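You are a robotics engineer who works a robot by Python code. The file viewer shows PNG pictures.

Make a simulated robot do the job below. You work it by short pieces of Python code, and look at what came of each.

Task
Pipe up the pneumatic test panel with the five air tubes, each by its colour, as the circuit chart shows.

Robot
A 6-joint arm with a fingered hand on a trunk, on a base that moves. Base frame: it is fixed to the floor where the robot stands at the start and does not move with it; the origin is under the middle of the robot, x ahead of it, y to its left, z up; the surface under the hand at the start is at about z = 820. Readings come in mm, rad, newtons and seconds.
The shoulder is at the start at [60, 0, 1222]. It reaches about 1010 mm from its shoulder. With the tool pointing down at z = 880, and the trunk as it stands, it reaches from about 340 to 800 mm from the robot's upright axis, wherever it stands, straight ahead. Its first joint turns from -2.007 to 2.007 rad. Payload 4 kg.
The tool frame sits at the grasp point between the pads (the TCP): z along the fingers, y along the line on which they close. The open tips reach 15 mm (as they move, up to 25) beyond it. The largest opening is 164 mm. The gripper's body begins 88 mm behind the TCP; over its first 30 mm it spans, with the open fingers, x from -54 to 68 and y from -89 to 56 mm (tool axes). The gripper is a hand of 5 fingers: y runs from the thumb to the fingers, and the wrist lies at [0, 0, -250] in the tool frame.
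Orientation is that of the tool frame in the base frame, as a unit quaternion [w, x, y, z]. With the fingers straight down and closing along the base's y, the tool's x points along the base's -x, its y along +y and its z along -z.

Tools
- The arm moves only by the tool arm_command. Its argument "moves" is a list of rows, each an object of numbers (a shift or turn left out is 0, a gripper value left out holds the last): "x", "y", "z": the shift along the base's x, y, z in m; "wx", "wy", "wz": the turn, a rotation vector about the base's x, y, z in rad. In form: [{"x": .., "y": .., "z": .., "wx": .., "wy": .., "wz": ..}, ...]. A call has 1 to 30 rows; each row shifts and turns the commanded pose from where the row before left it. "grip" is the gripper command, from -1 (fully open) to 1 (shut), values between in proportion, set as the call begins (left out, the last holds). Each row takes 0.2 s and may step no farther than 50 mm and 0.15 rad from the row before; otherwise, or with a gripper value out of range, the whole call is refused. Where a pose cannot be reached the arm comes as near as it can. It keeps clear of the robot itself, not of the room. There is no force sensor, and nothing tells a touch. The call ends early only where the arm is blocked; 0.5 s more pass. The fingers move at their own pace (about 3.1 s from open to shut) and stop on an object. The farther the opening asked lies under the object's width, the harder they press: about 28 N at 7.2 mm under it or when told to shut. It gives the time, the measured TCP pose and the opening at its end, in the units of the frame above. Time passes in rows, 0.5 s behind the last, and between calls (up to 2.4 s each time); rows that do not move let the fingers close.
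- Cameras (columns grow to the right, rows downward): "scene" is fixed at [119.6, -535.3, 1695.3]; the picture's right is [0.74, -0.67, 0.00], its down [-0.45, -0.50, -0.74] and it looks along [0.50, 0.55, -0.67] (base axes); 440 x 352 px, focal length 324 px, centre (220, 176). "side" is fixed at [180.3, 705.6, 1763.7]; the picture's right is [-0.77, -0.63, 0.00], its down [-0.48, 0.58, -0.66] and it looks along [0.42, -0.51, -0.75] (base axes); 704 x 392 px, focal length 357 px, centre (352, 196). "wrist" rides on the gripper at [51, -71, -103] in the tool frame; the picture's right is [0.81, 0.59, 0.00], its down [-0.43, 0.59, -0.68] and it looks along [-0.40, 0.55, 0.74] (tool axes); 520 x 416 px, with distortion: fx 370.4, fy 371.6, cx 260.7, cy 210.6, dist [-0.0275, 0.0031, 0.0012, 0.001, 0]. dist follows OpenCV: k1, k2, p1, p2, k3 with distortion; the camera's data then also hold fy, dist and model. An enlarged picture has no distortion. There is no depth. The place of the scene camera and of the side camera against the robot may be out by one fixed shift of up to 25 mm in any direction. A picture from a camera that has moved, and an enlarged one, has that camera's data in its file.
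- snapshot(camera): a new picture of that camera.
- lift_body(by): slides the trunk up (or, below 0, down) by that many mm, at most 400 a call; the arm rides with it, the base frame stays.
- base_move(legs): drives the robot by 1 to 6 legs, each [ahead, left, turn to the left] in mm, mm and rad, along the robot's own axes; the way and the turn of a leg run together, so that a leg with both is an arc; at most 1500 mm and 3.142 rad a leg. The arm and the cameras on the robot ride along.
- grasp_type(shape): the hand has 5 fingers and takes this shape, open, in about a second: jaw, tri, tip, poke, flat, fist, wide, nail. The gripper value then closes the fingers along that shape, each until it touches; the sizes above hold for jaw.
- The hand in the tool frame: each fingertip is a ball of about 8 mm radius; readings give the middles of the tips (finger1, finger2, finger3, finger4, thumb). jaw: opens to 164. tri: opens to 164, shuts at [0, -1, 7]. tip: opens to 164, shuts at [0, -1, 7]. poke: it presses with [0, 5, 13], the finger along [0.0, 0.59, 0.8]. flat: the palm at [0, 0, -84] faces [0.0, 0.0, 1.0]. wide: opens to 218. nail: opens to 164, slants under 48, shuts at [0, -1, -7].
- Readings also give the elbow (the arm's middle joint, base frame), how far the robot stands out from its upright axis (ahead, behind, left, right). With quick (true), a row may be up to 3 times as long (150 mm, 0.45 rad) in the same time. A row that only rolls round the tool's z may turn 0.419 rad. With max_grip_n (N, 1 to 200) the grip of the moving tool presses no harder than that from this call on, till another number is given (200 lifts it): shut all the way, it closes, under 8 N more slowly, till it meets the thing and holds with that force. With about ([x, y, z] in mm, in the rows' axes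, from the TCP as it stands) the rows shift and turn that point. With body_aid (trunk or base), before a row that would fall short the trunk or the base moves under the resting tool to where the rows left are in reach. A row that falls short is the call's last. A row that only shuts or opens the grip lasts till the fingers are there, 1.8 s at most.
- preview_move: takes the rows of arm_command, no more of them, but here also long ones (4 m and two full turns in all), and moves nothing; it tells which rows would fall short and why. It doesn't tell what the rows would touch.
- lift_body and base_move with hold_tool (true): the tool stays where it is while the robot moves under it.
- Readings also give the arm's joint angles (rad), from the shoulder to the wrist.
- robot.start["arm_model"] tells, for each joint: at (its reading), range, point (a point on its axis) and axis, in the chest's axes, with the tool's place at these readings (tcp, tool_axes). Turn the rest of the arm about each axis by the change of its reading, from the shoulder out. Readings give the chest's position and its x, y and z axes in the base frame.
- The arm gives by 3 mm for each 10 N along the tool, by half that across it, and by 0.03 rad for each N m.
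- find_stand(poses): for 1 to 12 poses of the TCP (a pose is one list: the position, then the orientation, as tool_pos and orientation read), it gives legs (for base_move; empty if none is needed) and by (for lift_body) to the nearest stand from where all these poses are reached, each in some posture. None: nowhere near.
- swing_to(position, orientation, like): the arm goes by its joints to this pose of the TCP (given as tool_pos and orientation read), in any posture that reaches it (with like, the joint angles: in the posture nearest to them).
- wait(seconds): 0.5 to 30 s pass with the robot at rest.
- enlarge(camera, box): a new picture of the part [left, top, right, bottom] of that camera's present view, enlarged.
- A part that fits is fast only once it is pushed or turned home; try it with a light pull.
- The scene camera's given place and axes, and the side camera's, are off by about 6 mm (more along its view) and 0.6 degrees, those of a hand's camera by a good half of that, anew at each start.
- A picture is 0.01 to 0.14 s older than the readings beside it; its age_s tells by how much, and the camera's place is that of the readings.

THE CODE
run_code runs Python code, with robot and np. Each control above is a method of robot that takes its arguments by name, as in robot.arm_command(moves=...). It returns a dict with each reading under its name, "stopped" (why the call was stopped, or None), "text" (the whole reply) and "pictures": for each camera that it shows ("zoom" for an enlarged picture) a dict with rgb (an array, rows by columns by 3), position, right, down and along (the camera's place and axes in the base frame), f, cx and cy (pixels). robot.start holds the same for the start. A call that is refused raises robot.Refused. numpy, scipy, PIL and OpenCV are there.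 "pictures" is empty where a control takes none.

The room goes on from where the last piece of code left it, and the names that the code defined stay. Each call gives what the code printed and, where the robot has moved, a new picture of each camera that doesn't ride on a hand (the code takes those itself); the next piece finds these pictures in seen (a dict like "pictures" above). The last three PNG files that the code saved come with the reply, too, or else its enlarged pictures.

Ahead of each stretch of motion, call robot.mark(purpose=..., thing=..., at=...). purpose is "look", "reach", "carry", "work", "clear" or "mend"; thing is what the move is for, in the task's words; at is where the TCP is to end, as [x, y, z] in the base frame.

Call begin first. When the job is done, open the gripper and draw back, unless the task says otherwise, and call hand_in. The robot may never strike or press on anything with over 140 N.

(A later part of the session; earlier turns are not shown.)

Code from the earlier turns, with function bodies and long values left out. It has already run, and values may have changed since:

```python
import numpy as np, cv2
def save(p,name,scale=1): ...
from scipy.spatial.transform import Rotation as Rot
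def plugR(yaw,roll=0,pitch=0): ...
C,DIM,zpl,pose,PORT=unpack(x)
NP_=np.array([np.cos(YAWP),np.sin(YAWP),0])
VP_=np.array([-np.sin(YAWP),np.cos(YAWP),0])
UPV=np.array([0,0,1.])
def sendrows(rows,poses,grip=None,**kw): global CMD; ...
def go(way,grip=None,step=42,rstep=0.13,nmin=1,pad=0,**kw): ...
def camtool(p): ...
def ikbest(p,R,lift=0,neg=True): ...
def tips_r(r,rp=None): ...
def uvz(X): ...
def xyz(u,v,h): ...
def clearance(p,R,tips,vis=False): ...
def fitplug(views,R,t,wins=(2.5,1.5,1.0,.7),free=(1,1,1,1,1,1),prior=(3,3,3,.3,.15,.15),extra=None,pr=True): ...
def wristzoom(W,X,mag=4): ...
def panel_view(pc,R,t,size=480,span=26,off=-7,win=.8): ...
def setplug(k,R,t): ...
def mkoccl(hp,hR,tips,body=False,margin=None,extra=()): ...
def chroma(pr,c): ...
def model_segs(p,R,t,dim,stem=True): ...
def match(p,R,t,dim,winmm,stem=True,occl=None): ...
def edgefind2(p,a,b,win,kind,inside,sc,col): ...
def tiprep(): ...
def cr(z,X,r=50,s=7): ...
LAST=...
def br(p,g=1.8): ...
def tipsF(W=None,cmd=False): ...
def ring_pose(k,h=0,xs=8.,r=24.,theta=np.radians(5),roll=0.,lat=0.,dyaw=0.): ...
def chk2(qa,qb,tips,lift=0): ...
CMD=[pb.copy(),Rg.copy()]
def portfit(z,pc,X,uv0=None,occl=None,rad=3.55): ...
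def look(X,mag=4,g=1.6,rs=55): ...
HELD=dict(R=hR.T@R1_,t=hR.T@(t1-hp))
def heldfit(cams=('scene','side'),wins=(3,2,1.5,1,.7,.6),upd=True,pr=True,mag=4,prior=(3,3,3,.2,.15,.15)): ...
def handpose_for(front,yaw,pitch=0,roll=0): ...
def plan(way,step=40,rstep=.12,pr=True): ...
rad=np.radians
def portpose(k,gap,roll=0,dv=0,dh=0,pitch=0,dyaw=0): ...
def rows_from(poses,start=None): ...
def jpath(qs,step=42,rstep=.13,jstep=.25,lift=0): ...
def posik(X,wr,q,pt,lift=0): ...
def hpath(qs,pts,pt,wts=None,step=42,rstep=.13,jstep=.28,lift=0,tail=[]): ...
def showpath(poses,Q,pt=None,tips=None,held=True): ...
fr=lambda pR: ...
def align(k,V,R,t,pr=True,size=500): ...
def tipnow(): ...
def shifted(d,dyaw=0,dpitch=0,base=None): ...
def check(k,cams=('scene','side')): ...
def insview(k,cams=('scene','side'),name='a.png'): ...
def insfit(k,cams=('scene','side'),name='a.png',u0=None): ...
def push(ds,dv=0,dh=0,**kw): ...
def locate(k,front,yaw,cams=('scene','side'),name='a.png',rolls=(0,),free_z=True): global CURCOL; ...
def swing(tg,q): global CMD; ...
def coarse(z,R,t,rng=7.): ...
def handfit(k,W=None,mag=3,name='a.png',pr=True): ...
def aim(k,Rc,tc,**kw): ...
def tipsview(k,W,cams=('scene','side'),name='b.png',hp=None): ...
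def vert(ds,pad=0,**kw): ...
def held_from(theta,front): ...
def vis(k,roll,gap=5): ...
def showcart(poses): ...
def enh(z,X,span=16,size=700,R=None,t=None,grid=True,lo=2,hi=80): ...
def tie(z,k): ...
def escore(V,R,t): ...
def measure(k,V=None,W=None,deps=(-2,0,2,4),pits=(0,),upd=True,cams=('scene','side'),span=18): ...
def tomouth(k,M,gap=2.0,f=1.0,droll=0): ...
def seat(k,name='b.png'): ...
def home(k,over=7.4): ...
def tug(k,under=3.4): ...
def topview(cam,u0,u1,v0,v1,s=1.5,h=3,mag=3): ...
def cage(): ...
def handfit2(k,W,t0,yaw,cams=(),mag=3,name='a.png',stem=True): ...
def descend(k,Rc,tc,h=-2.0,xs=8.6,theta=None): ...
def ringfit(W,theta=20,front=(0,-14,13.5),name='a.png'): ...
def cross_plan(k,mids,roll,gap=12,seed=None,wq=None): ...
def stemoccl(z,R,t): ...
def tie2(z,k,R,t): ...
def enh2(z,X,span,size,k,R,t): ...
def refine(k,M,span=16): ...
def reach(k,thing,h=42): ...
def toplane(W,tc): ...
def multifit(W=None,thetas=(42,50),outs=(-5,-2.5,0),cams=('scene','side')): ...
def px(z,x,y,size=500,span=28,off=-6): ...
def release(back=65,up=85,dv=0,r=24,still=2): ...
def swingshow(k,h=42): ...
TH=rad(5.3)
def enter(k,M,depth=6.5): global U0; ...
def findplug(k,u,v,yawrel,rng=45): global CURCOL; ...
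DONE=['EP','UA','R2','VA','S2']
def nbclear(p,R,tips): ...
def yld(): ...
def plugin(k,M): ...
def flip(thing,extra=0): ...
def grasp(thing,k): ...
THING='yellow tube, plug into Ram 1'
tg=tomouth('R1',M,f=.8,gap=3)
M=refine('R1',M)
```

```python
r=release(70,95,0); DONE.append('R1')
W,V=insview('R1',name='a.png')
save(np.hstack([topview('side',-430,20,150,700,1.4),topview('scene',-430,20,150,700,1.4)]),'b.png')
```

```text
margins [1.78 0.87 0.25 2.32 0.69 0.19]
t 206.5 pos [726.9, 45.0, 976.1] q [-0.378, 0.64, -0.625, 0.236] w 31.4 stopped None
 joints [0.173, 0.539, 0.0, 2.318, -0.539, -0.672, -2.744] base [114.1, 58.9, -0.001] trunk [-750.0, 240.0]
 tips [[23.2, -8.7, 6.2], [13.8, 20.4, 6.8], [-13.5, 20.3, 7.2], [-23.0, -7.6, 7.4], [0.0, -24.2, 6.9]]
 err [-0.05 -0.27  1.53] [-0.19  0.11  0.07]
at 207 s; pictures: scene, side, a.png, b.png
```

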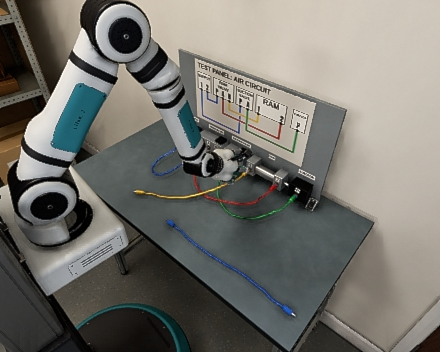

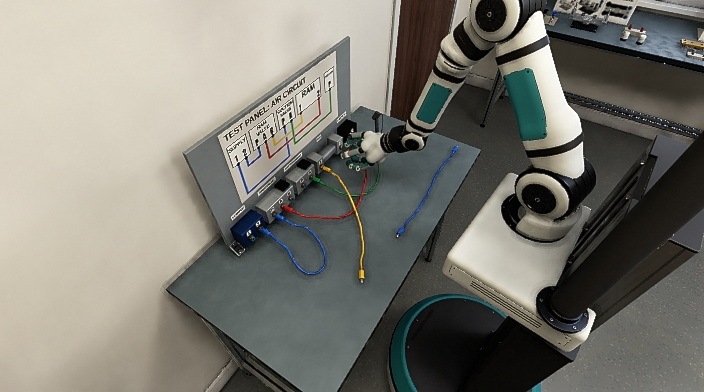

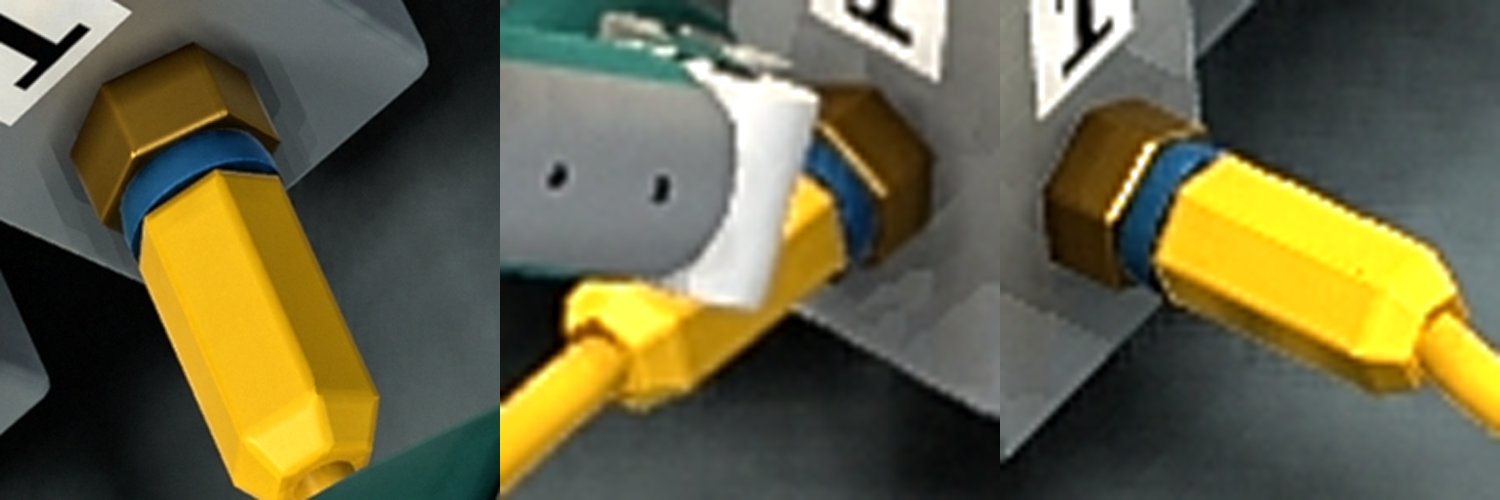

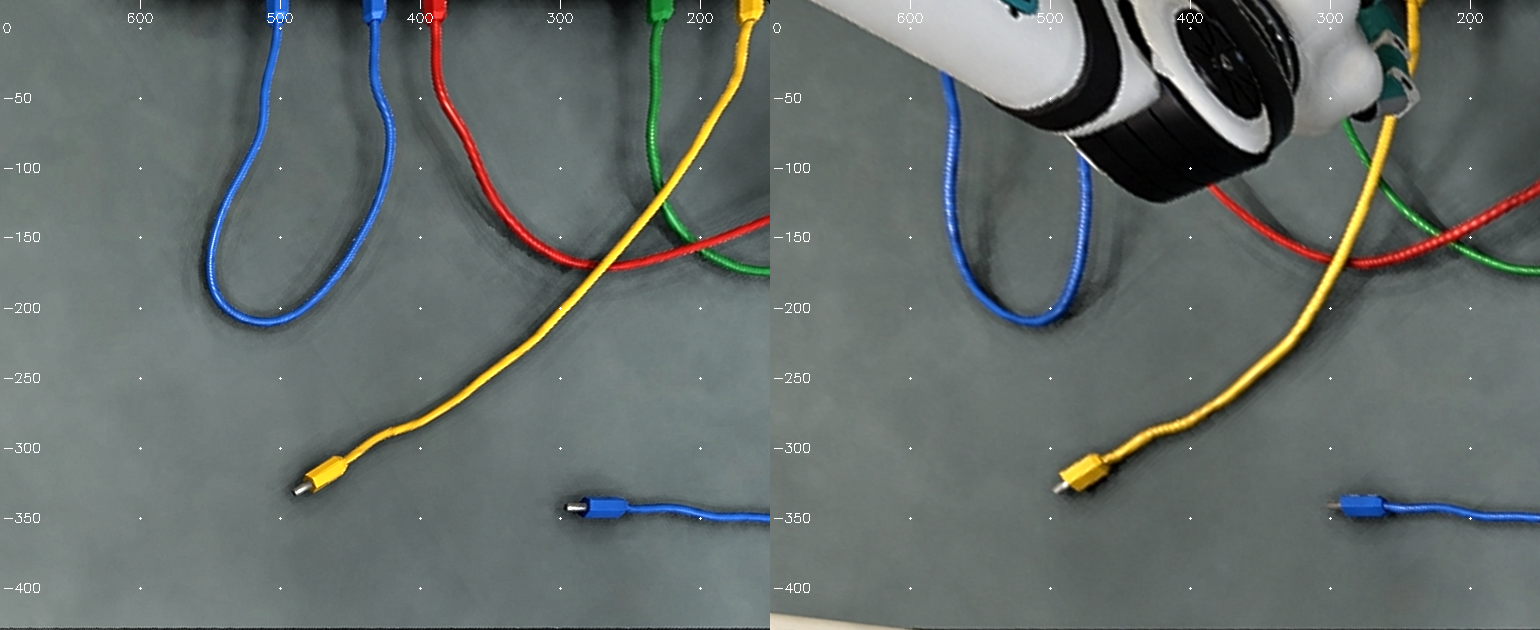

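```python
R,t=findplug('YL',-318,470,rad(120))
swingshow('YL',40)
tg=ring_pose('YL',h=40,theta=TH); print(ikbest(*tg,neg=False))
tips=np.array([[9.8, -4.5, 7.4], [9.5, 5.8, 5.7], [-9.3, 5.9, 7.3], [-10.0, -5.6, 6.1], [-0.5, -10.7, 0.1]])
for ro in (-20,-15,-12,-10,-8,-5,0,10,15,20,25):
    p,Rr=portpose('VB',-12.9,roll=rad(ro)); p2,_=portpose('VB',12,roll=rad(ro))
    qn=ikbest(p2,Rr,neg=True); qp=ikbest(p2,Rr,neg=False)
    print(ro,'neg',None if qn is None else qn[4:].round(2),'pos',None if qp is None else qp[4:].round(2),clearance(p,Rr,tips),nbclear(p,Rr,tips),nbclear(p,Rr,tips_r(24)),vis('VB',rad(ro)))
```

```text
scene [-318.28  470.34] 117.15917671685956 624.75
side [-317.35  467.76] 121.93025525528157 425.75
fit cost 7.9 n [25, 32] shift [ 0.04 -0.09  0.35] [-2.95 -0.14  0.25]
YL front [471.44 305.97 826.75] uvz [-326.23  481.4     7.49] ypr [129.28   0.09 -14.92]
[-104.  194.  159.] (119.4, 2, 124.7)
[-114.  232.  131.] (110.8, 11, 99.6)
[-134.  275.  106.] (114.0, 11, 78.9)
[-165.  322.   85.] (134.6, 7, 61.1)
[-207.  370.   70.] (165.9, 7, 48.1)
[-258.  419.   61.] (205.5, 3, 42.8)
[-317.  467.   59.] (257.3, 3, 42.5)
[-0.58  0.57  0.    2.25  0.28  0.34  1.21]
-20 neg [ 0.76 -0.79  2.52] pos [-2.38  0.79 -0.62] (13.5, 2, 36.5) {'VA': (np.float64(-2.2), np.float64(1.2)), 'VP': (np.float64(27.4), np.float64(22.2))} {'VA': (np.float64(-12.0), np.float64(-8.1)), 'VP': (np.float64(18.9), np.float64(13.4))} [(0, 7), (1, 6)]
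-15 neg [ 0.66 -0.76  2.65] pos [-2.49  0.76 -0.49] (13.6, 2, 37.7) {'VA': (np.float64(-0.0), np.float64(1.0)), 'VP': (np.float64(30.8), np.float64(26.4))} {'VA': (np.float64(-9.1), np.float64(-4.9)), 'VP': (np.float64(21.9), np.float64(18.5))} [(0, 5), (3, 10)]
-12 neg [ 0.59 -0.75  2.73] pos [-2.55  0.75 -0.41] (13.6, 2, 38.5) {'VA': (np.float64(1.4), np.float64(0.6)), 'VP': (np.float64(33.0), np.float64(29.0))} {'VA': (np.float64(-7.2), np.float64(-3.0)), 'VP': (np.float64(23.9), np.float64(21.7))} [(0, 3), (4, 10)]
-10 neg [ 0.55 -0.74  2.78] pos [-2.6   0.74 -0.36] (13.6, 2, 39.0) {'VA': (np.float64(2.3), np.float64(0.5))} {'VA': (np.float64(-6.1), np.float64(-1.7)), 'VP': (np.float64(25.1), np.float64(23.8))} [(0, 3), (4, 9)]
-8 neg [ 0.5  -0.73  2.84] pos [-2.64  0.73 -0.3 ] (13.6, 2, 39.5) {'VA': (np.float64(3.3), np.float64(0.5))} {'VA': (np.float64(-4.9), np.float64(-0.5)), 'VP': (np.float64(26.0), np.float64(26.0))} [(0, 3), (4, 10)]
-5 neg [ 0.43 -0.73  2.92] pos [-2.71  0.73 -0.22] (13.7, 2, 40.4) {'VA': (np.float64(4.8), np.float64(0.7))} {'VA': (np.float64(-3.1), np.float64(1.3)), 'VP': (np.float64(27.4), np.float64(29.3))} [(0, 1), (5, 10)]
0 neg [ 0.31 -0.72  3.07] pos [-2.83  0.72 -0.08] (13.7, 2, 41.3) {'VA': (np.float64(7.3), np.float64(1.4))} {'VA': (np.float64(-0.3), np.float64(2.9))} [(2, 0), (6, 5)]
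10 neg [ 0.07 -0.74 -2.94] pos [-3.07  0.74  0.2 ] (13.8, 2, 38.0) {'VA': (np.float64(12.0), np.float64(4.4))} {'VA': (np.float64(4.7), np.float64(1.3))} [(4, 0), (7, 2)]
15 neg [-0.04 -0.77 -2.81] pos [3.1  0.77 0.34] (13.9, 2, 36.4) {'VA': (np.float64(12.7), np.float64(6.3))} {'VA': (np.float64(6.9), np.float64(0.3))} [(1, 3), (7, 0)]
20 neg [-0.15 -0.8  -2.68] pos [2.99 0.8  0.46] (13.9, 2, 34.9) {'VA': (np.float64(12.7), np.float64(8.5))} {'VA': (np.float64(8.9), np.float64(-0.3))} [(0, 3), (6, 1)]
25 neg [-0.25 -0.84 -2.56] pos [2.89 0.84 0.58] (13.9, 2, 33.5) {'VA': (np.float64(12.8), np.float64(10.4))} {'VA': (np.float64(9.0), np.float64(-0.2))} [(0, 0), (4, 1)]
at 207 s; pictures: a.png
```

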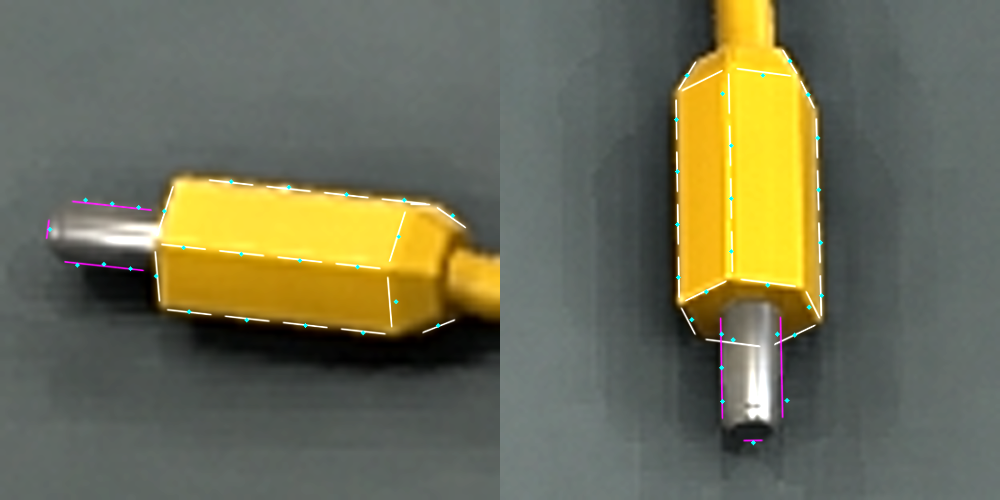

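```python
THING='yellow tube, plug into Ram valve B'
W,Rc,tc=reach('YL',THING,40); print(tc, uvz(tc)); tc0=tc.copy(); print(toplane(W,tc), zpl)
```

```text
[-0.58  0.57  0.    2.25  0.28  0.34  1.21] (110.3, 42.2, 44, 0)
t 212.6 pos [481.4, 293.8, 879.8] q [-0.044, 0.941, 0.335, -0.017] w 31.4 stopped None
 joints [-0.581, 0.564, 0.0, 2.251, 0.274, 0.349, 1.211] base [114.1, 58.9, -0.001] trunk [-750.0, 240.0]
 tips [[23.2, -8.7, 6.2], [13.8, 20.4, 6.8], [-13.5, 20.3, 7.2], [-23.0, -7.6, 7.4], [0.0, -24.2, 6.9]]
 err [-0.52  0.63  1.27] [-0.01  0.18 -0.08]
fit cost 3.7 n [14] shift [ 0.39 -0.24  0.67] [-2.15  0.24  0.19]
 vs fixed cams: as read [-1.27 -1.26  0.63] in commanded frame [-1.55 -1.33 -0.69] ypr [129.36   0.27 -17.22] was yaw 129.3
[469.89 304.64 825.03] [-327.93  480.25    5.76]
[469.93 304.93 825.72] 825.7169247621227
at 213 s; pictures: scene, side, a.png, c.png
```

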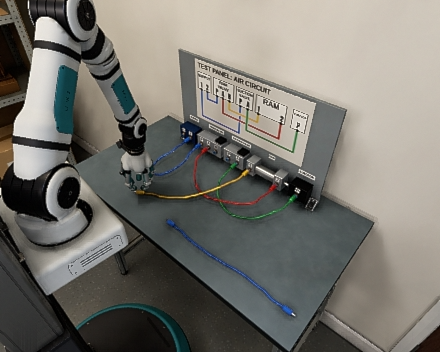

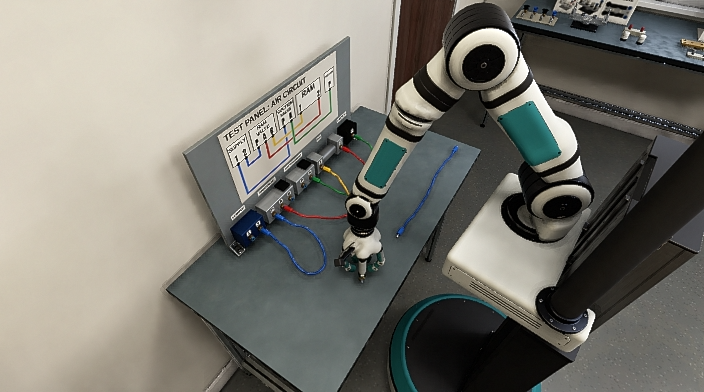

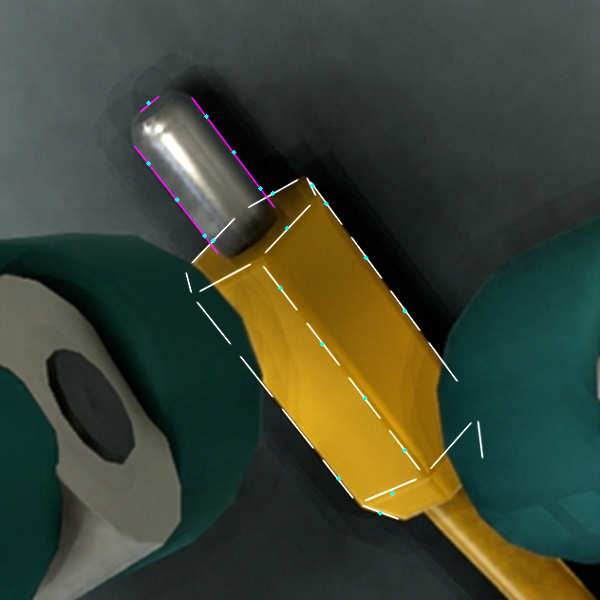

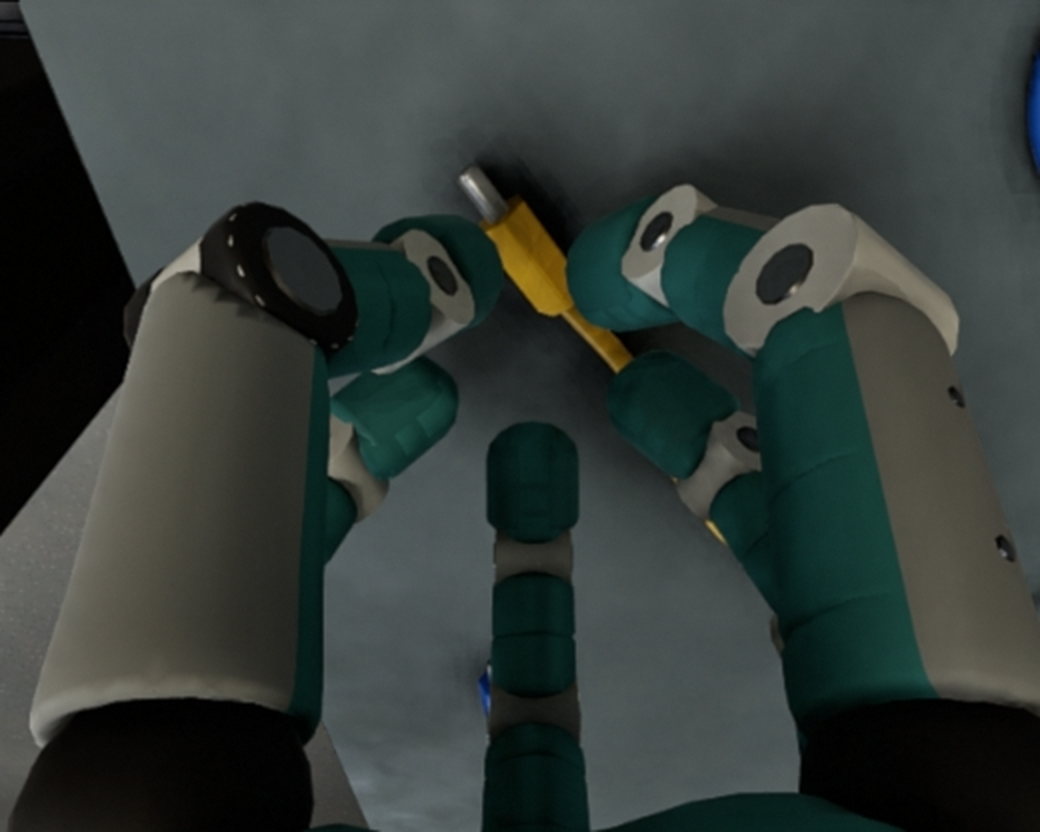

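```python
zs=zpl; zpl=zs+.6; tc=toplane(W,tc0); zpl=zs; tc[2]=zpl; print(tc)
W=descend('YL',Rc,tc,h=-2.2,xs=7.8)
```

```text
[469.97 305.19 825.72]
t 214.1 pos [480.7, 292.4, 837.9] q [-0.046, 0.941, 0.336, -0.016] w 32.4 stopped None
 joints [-0.578, 0.679, 0.0, 2.22, 0.38, 0.269, 1.096] base [114.1, 59.0, -0.001] trunk [-750.0, 240.0]
 tips [[23.2, -8.7, 6.2], [13.8, 20.4, 6.8], [-13.5, 20.3, 7.2], [-23.0, -7.6, 7.4], [0.0, -24.2, 6.9]]
 err [0.11 0.15 1.57] [ 0.25  0.14 -0.07]
at 214 s; pictures: scene, side, b.png, c.png
```

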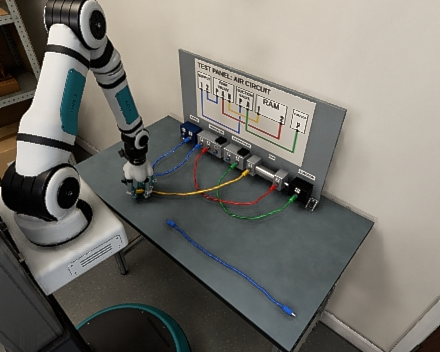

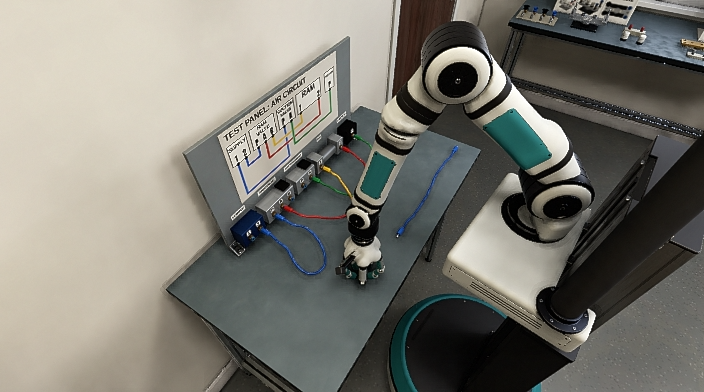

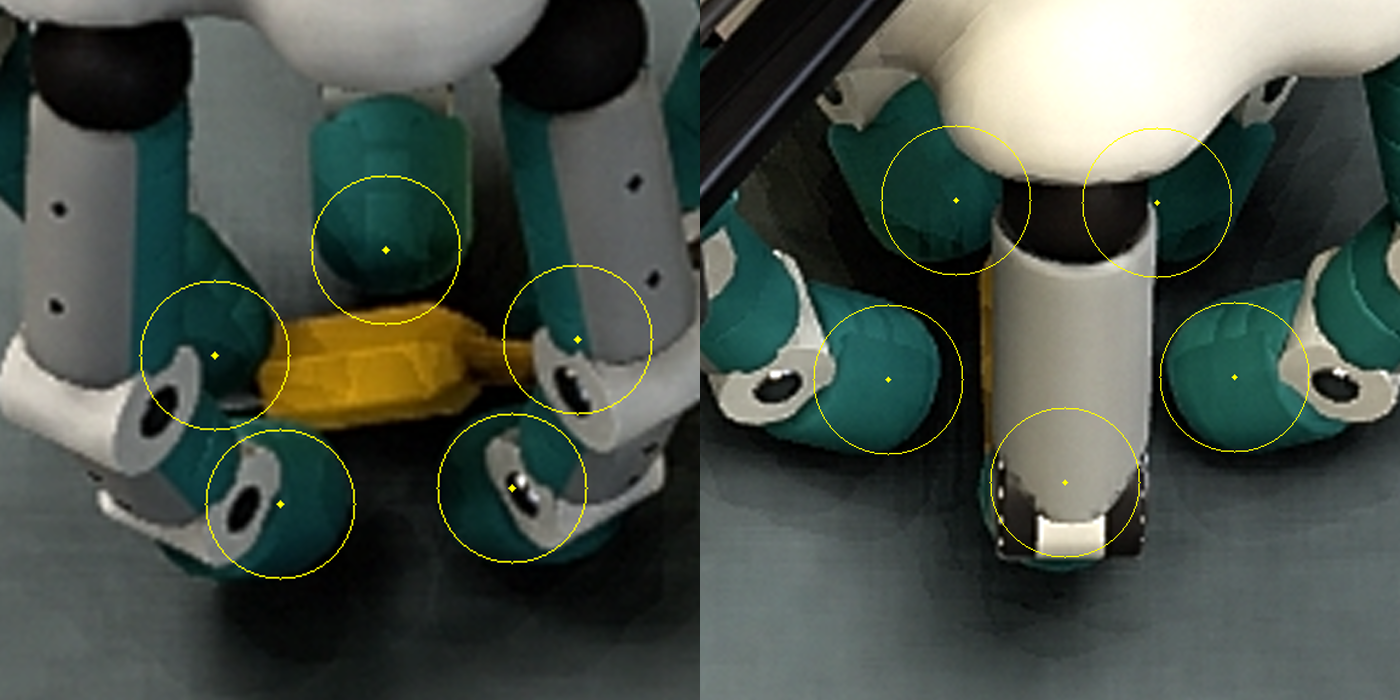

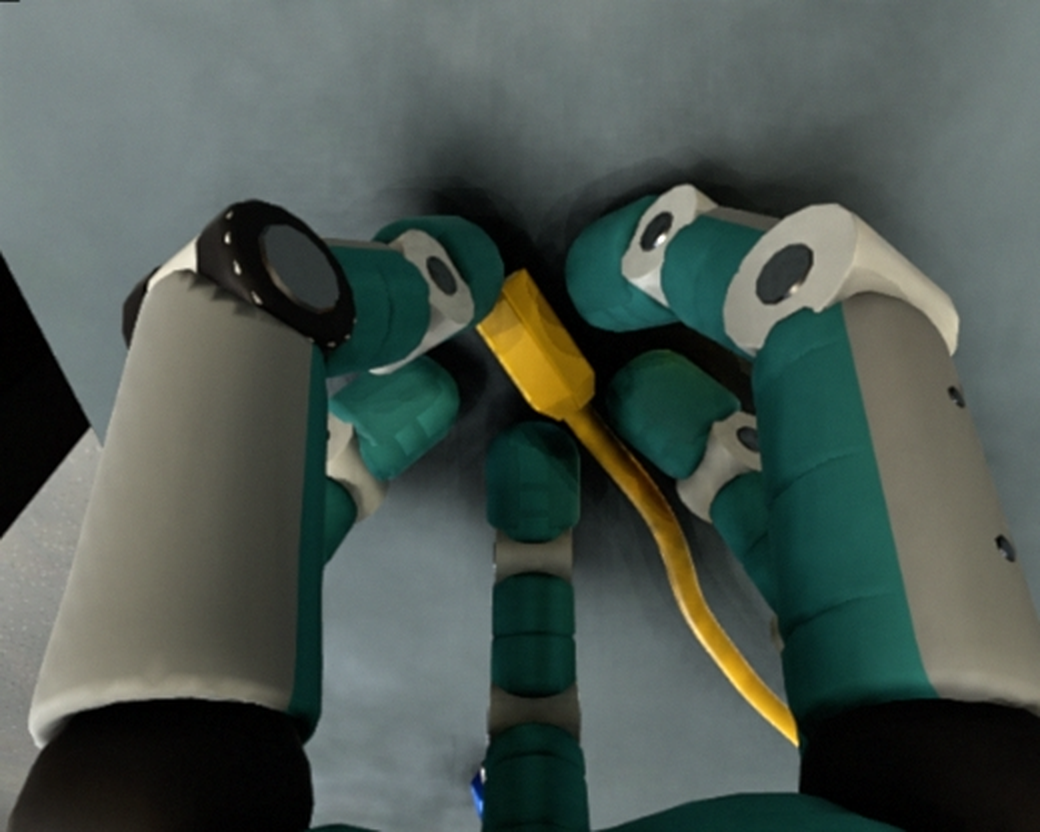

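```python
hp,hR=camtool(W)
z=wristzoom(W,hp+hR@np.array([0,-2,11.]),3.0)
best=[]
for ro in (-30,-15,0,15):
  for dx in (0,2,4):
    R0=plugR(Rot.from_matrix(Rc).as_euler('ZYX')[0],rad(ro),rad(12)); t0=tc+np.array(LAST['tool_pos'])-CMD[0]+dx*hR[:,0]; t0[2]=zpl+.5
    z['stem']=False
    R1,t1=fitplug([z],R0,t0,wins=(2.5,2,1.5,1,.7,.6),extra=lambda R_,t_:np.array([(t_[2]-zpl-.5)/.8]),prior=(2,2,2,.2,.15,.15),pr=False)
    s=escore([z],R1,t1); best.append((s.sum(),R1,t1)); print(ro,dx,s.round(1),hR.T@(t1-hp),hR.T@R1[:,0],Rot.from_matrix(R1).as_euler('ZYX',degrees=True).round(1))
_,R1,t1=max(best,key=lambda b:b[0]); save(br(panel_view(z,R1,t1,700),1.5),'a.png')
```

```text
-30 0 [28.] [  1.35 -16.15  14.06] [-0.02 -0.93  0.38] [130.4  16.6  -2.9]
-30 2 [25.1] [  1.63 -13.76  14.41] [ 0.04 -0.98  0.21] [127.    6.6 -10.1]
-30 4 [28.2] [  1.42 -16.26  13.92] [-0.02 -0.92  0.38] [130.5  16.9  -3. ]
-15 0 [28.] [  1.34 -16.14  14.07] [-0.02 -0.93  0.38] [130.4  16.5  -2.8]
-15 2 [28.1] [  1.38 -16.2   14.  ] [-0.02 -0.92  0.38] [130.4  16.7  -2.9]
-15 4 [27.9] [  1.23 -15.95  14.32] [-0.01 -0.93  0.36] [130.1  15.2  -0.6]
0 0 [28.] [  1.33 -16.13  14.08] [-0.02 -0.93  0.38] [130.4  16.5  -2.8]
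0 2 [29.5] [  1.09 -15.77  14.52] [-0.01 -0.94  0.35] [130.2  14.9   0.2]
0 4 [1.] [  4.63 -14.2   14.59] [ 0.02 -0.95  0.3 ] [128.   11.9  -0.3]
15 0 [34.2] [  1.1  -15.82  14.47] [-0.02 -0.94  0.35] [130.2  15.1   0.5]
15 2 [26.] [  1.04 -12.67  14.37] [ 0.05 -0.98  0.19] [126.4   5.   35.1]
15 4 [28.2] [  1.43 -16.27  13.91] [-0.02 -0.92  0.38] [130.5  16.9  57. ]
at 214 s; pictures: a.png
```

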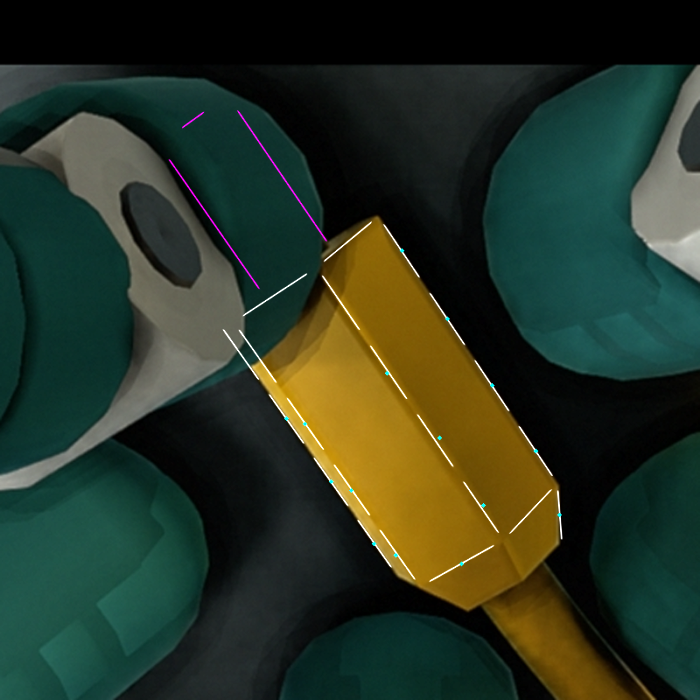

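```python
W=grasp(THING,'YL'); print(HELD)
```

```text
t 215.6 pos [481.2, 291.6, 838.8] q [-0.046, 0.941, 0.336, -0.016] w 24.3 stopped None
 joints [-0.578, 0.681, 0.0, 2.22, 0.38, 0.269, 1.094] base [114.1, 58.9, -0.001] trunk [-750.0, 240.0]
 tips [[14.3, -4.1, 7.8], [10.2, 12.4, 8.0], [-8.1, 11.8, 7.3], [-11.3, -3.7, 5.5], [-0.3, -24.3, 5.9]]
 err [ 0.61 -0.65  2.47] [ 0.25  0.14 -0.07]
t 216.6 pos [480.5, 293.5, 846.1] q [-0.044, 0.941, 0.336, -0.016] w 22.2 stopped None
 joints [-0.583, 0.656, 0.0, 2.227, 0.34, 0.283, 1.141] base [114.1, 58.9, -0.001] trunk [-750.0, 240.0]
 tips [[14.4, -5.0, 7.9], [10.2, 12.4, 8.0], [-8.1, 11.8, 7.3], [-12.0, -4.3, 6.4], [-0.3, -24.3, 5.9]]
 err [-0.09  1.25 -0.23] [ 0.03  0.07 -0.06]
t 217.5 pos [480.1, 293.6, 852.5] q [-0.044, 0.941, 0.336, -0.016] w 20.4 stopped None
 joints [-0.583, 0.639, 0.0, 2.232, 0.328, 0.293, 1.154] base [114.1, 58.9, -0.001] trunk [-750.0, 240.0]
 tips [[12.2, -5.3, 7.4], [9.1, 9.2, 5.4], [-8.9, 8.6, 5.9], [-10.1, -4.6, 5.5], [0.2, -19.9, 5.1]]
 err [-0.49  1.35  0.17] [ 0.03  0.07 -0.06]
NOT TURNED: easing and tightening
t 218.2 pos [480.1, 293.5, 852.2] q [-0.044, 0.941, 0.336, -0.016] w 19.4 stopped None
 joints [-0.583, 0.639, 0.0, 2.232, 0.328, 0.293, 1.154] base [114.1, 58.9, -0.001] trunk [-750.0, 240.0]
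 tips [[13.1, -4.6, 7.8], [9.3, 9.4, 6.2], [-8.2, 8.5, 6.8], [-12.1, -4.3, 7.3], [-0.2, -17.6, 4.4]]
 err [-0.49  1.25 -0.13] [ 0.03  0.07 -0.06]
t 219.1 pos [480.2, 293.5, 852.2] q [-0.044, 0.941, 0.336, -0.016] w 18.2 stopped None
 joints [-0.583, 0.639, 0.0, 2.232, 0.328, 0.293, 1.154] base [114.1, 58.9, -0.001] trunk [-750.0, 240.0]
 tips [[11.5, -5.7, 7.1], [9.6, 7.8, 6.2], [-8.6, 7.7, 6.8], [-9.8, -5.4, 6.8], [-0.5, -11.6, 0.9]]
 err [-0.39  1.25 -0.13] [ 0.03  0.07 -0.06]
fit cost 0.8 n [9, 0, 3] shift [ 0.57 -0.28  0.14] [ 0.26 -0.32  0.81]
in hand: front [ -0.73 -14.04  23.27] axis [-0.01 -0.67  0.74] theta_rel 47.7 tip moved [-0.11 -0.6   0.22]
tip [-333.86  489.11    2.94]
{'R': array([[-0.01, -1.  ,  0.  ],
       [-0.67,  0.01, -0.74],
       [ 0.74, -0.01, -0.67]]), 't': array([ -0.73, -14.04,  23.27])}
at 219 s; pictures: scene, side, a.png, c.png
```

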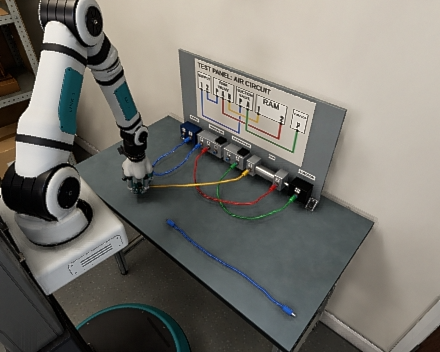

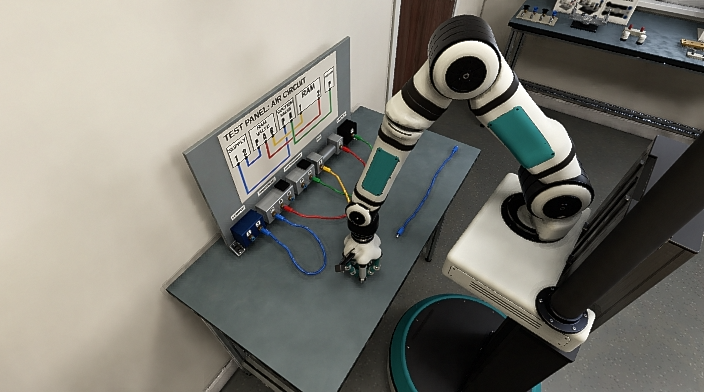

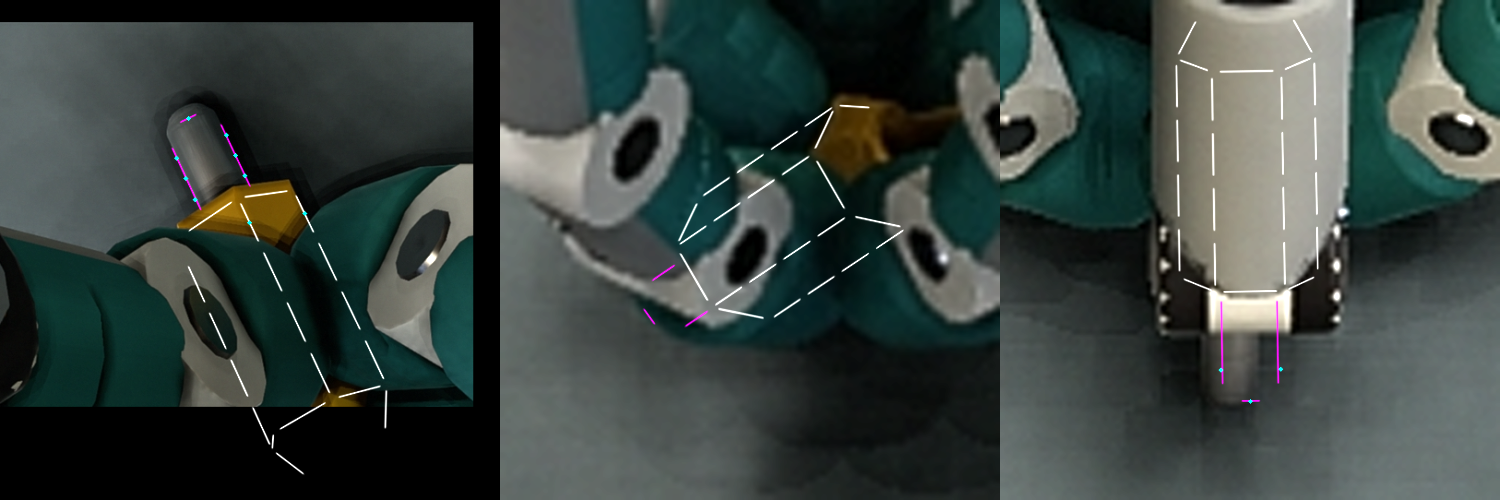

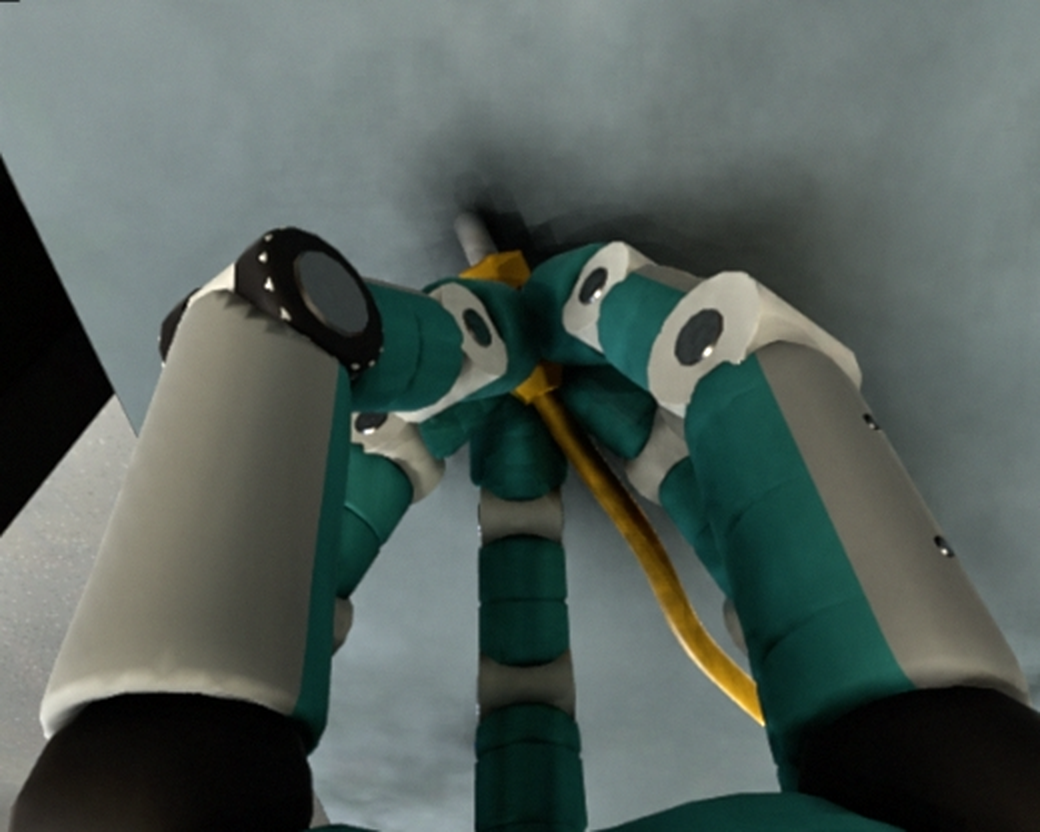

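```python
HELD.update(held_from(rad(49.5),[-1,-13.8,24]))
rows,poses=cross_plan('VB',[xyz(-275,470,78),xyz(-180,425,88)],rad(-6))
print(len(rows)); print([nbclear(p,R,LAST['fingertips']) for p,R in poses[-5:]])
```

```text
[-328.  480.   29.] [130.  44.] [0.29 0.33 1.19] (265.7, 3, 36.4)
[-317.  478.   54.] [121.  45.] [0.28 0.32 1.29] (264.3, 3, 61.4)
[-300.  475.   68.] [112.  44.] [0.27 0.29 1.38] (256.8, 3, 74.1)
[-283.  472.   75.] [103.  44.] [0.27 0.25 1.48] (250.1, 3, 81.6)
[-270.  469.   79.] [95. 43.] [0.27 0.21 1.59] (241.0, 0, 84.5)
[-257.  464.   81.] [87. 41.] [0.26 0.16 1.7 ] (232.7, 0, 85.9)
[-245.  459.   83.] [79. 39.] [0.26 0.11 1.8 ] (224.6, 1, 86.8)
[-233.  453.   85.] [71. 37.] [0.26 0.06 1.91] (216.2, 1, 87.3)
[-222.  447.   86.] [64. 35.] [0.26 0.   2.01] (207.5, 1, 87.3)
[-210.  440.   87.] [58. 32.] [ 0.26 -0.05  2.12] (199.1, 1, 87.0)
[-198.  434.   88.] [52. 29.] [ 0.26 -0.11  2.22] (190.8, 1, 86.3)
[-185.  427.   88.] [46. 26.] [ 0.25 -0.17  2.33] (182.4, 1, 85.2)
[-172.  421.   88.] [40. 23.] [ 0.25 -0.23  2.44] (173.3, 1, 83.7)
[-159.  414.   87.] [35. 19.] [ 0.25 -0.3   2.55] (163.0, 2, 81.5)
[-144.  407.   86.] [29. 16.] [ 0.25 -0.36  2.65] (149.9, 2, 78.6)
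[-127.  398.   83.] [24. 12.] [ 0.25 -0.43  2.75] (134.8, 2, 74.8)
[-107.  388.   79.] [19.  9.] [ 0.25 -0.5   2.85] (115.4, 2, 69.5)
[-75. 379.  73.] [15.  4.] [ 0.25 -0.59  2.92] (84.3, 2, 59.9)
[-41. 378.  62.] [10.  1.] [ 0.38 -0.63  2.89] (50.7, 2, 46.4)
[-25. 380.  55.] [7. 0.] [ 0.49 -0.65  2.85] (35.2, 2, 38.5)
every row is in reach
fingertips at the last pose, as now bent (base frame): [[766.0, 227.0, 880.0], [757.0, 227.0, 870.0], [755.0, 245.0, 869.0], [76
20
[{}, {}, {}, {'VA': (np.float64(32.5), np.float64(15.2))}, {'VA': (np.float64(15.9), np.float64(7.3))}]
at 220 s; pictures: scene, side
```

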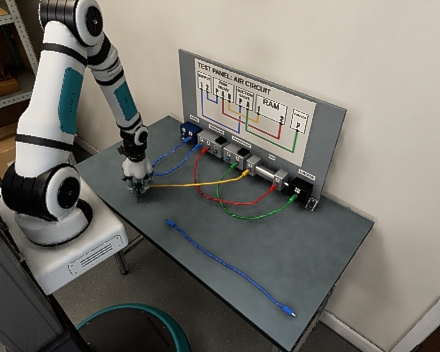

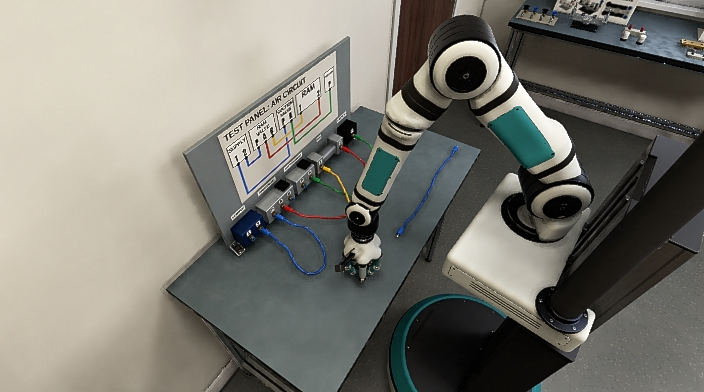

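```python
robot.mark(purpose='carry',thing=THING,at=[float(x) for x in poses[-1][0]])
r=sendrows(rows,poses); CURCOL='Y'
M=measure('VB',deps=(-3,-1.5,0,1.5,3))
```

```text
t 224.5 pos [755.1, 236.6, 880.1] q [-0.281, 0.693, -0.586, 0.312] w 16.9 stopped None
 joints [-0.407, 0.85, 0.0, 2.047, 0.482, -0.649, 2.861] base [114.1, 58.9, -0.001] trunk [-750.0, 240.0]
 tips [[11.5, -5.7, 7.1], [8.4, 7.3, 6.3], [-9.1, 5.5, 5.1], [-9.8, -5.4, 6.8], [-0.2, -10.2, -0.2]]
 err [-0.59 -0.5   0.81] [0.07 0.11 0.06]
  start -3 0 score [29.7  3.5 10.9] d [11.41  2.29 -2.39] yaw,pitch 0.0 2.9
  start -1.5 0 score [30.1  3.2 10.5] d [10.92  2.06 -1.58] yaw,pitch -0.1 2.3
  start 0 0 score [30.5  2.7 16.3] d [10.01  1.55  0.26] yaw,pitch -0.2 2.3
  start 1.5 0 score [30.5  2.8 16.2] d [9.99 1.55 0.27] yaw,pitch -0.3 2.2
  start 3 0 score [30.3  7.  12.8] d [9.26 1.18 1.48] yaw,pitch -0.3 1.5
tied [([1.1, -1.5, 0.1], np.float64(0.98), 40), ([-0.0, -0.1, -0.1], np.float64(0.91), 40), ([-0.0, -0.1, 0.0], np.float64(0.93), 40)]
in hand [ -2.13 -13.82  28.07] [ 0.01 -0.63  0.78] theta 51.0
hole-tip (u,v,h) [9.26 1.18 1.48] dyaw -0.3 pitch 1.5
at 225 s; pictures: scene, side, a.png
```

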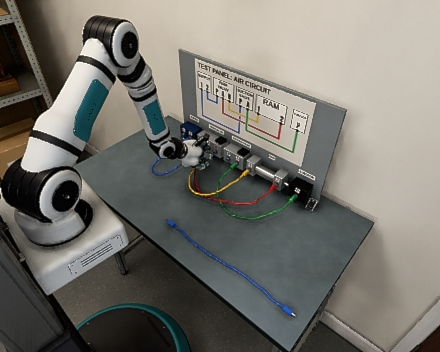

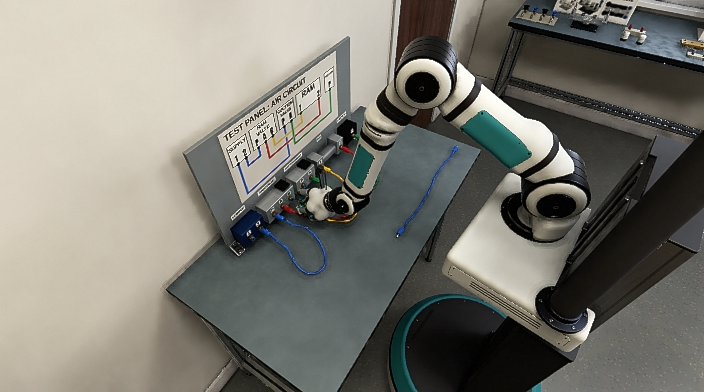

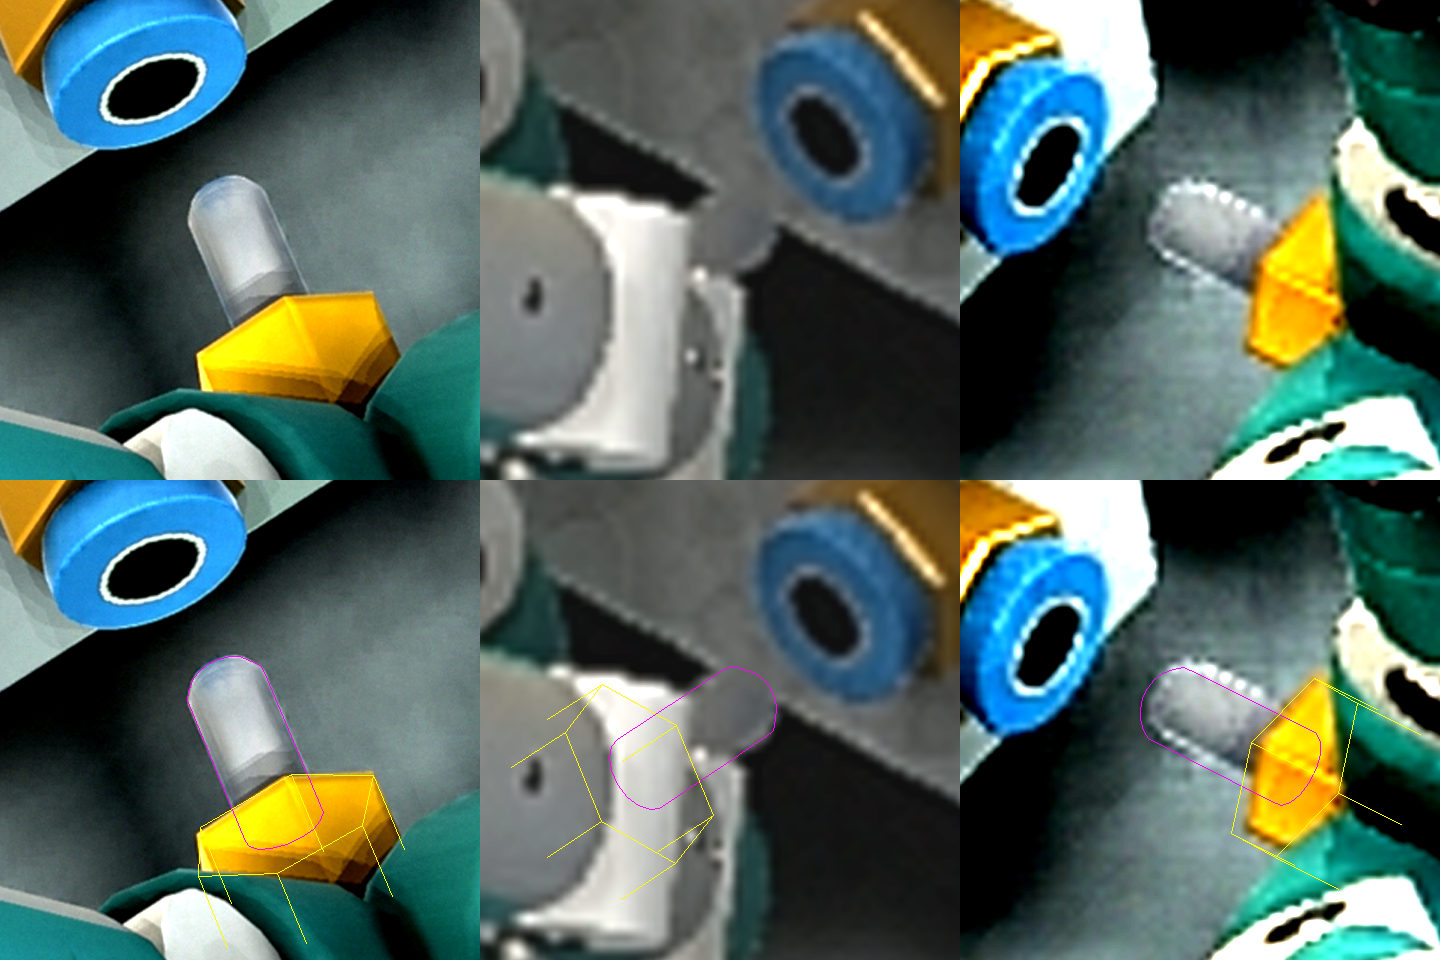

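```python
M['d']=9.65*NP_+1.37*VP_+.85*UPV; M['pitch']=rad(1.9)
tg=tomouth('VB',M,f=.9,gap=3); print(nbclear(tg[0]+15.9*NP_,tg[1],LAST['fingertips']))
robot.mark(purpose='carry',thing=THING,at=[float(x) for x in tg[0]])
r=go([tg],nmin=2)
M=measure('VB',deps=(-3,-2,-1,0,1)); M=refine('VB',M)
```

```text
joints [ 0.47 -0.68  2.87] home [ 0.48 -0.64  2.84] retreat [ 0.55 -0.64  2.81] clear home (12.8, 2, 38.8) (6.3, 14, 27.3)
{'VA': (np.float64(2.7), np.float64(-1.1))}
t 225.3 pos [761.6, 237.8, 878.4] q [-0.288, 0.69, -0.581, 0.322] w 15.7 stopped None
 joints [-0.407, 0.869, 0.0, 2.03, 0.476, -0.672, 2.862] base [114.1, 58.9, -0.001] trunk [-750.0, 240.0]
 tips [[10.5, -5.9, 8.0], [8.4, 7.3, 6.3], [-9.1, 5.5, 5.1], [-9.8, -5.4, 6.8], [0.3, -11.2, 1.0]]
 err [-0.34 -1.18 -0.45] [-0.33  0.28 -0.14]
  start -3 0 score [30.4  9.4 19.3] d [2.89 0.46 0.18] yaw,pitch -0.1 1.1
  start -2 0 score [30.5  9.4 19.3] d [2.88 0.46 0.19] yaw,pitch -0.1 1.0
  start -1 0 score [30.5  6.3 17.8] d [2.65 0.35 0.53] yaw,pitch -0.1 0.7
  start 0 0 score [30.5  5.5 18.6] d [2.57 0.3  0.69] yaw,pitch -0.1 0.7
  start 1 0 score [30.4  4.5 18.7] d [2.43 0.25 0.9 ] yaw,pitch -0.2 0.5
tied [([0.5, -1.8, -0.3], np.float64(0.98), 40), ([-0.0, -0.1, -0.2], np.float64(0.92), 40), ([-0.0, -0.1, 0.1], np.float64(0.93), 40)]
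in hand [ -1.02 -14.38  26.37] [ 0.   -0.62  0.79] theta 52.0
hole-tip (u,v,h) [2.88 0.46 0.19] dyaw -0.1 pitch 1.0
  retie [ 0.02 -0.    0.01] 1.01 29
refined hole-tip [2.77 0.41 0.31] dyaw -0.1 pitch 0.9 [30.5  7.7 19. ]
at 225 s; pictures: scene, side, a.png
```

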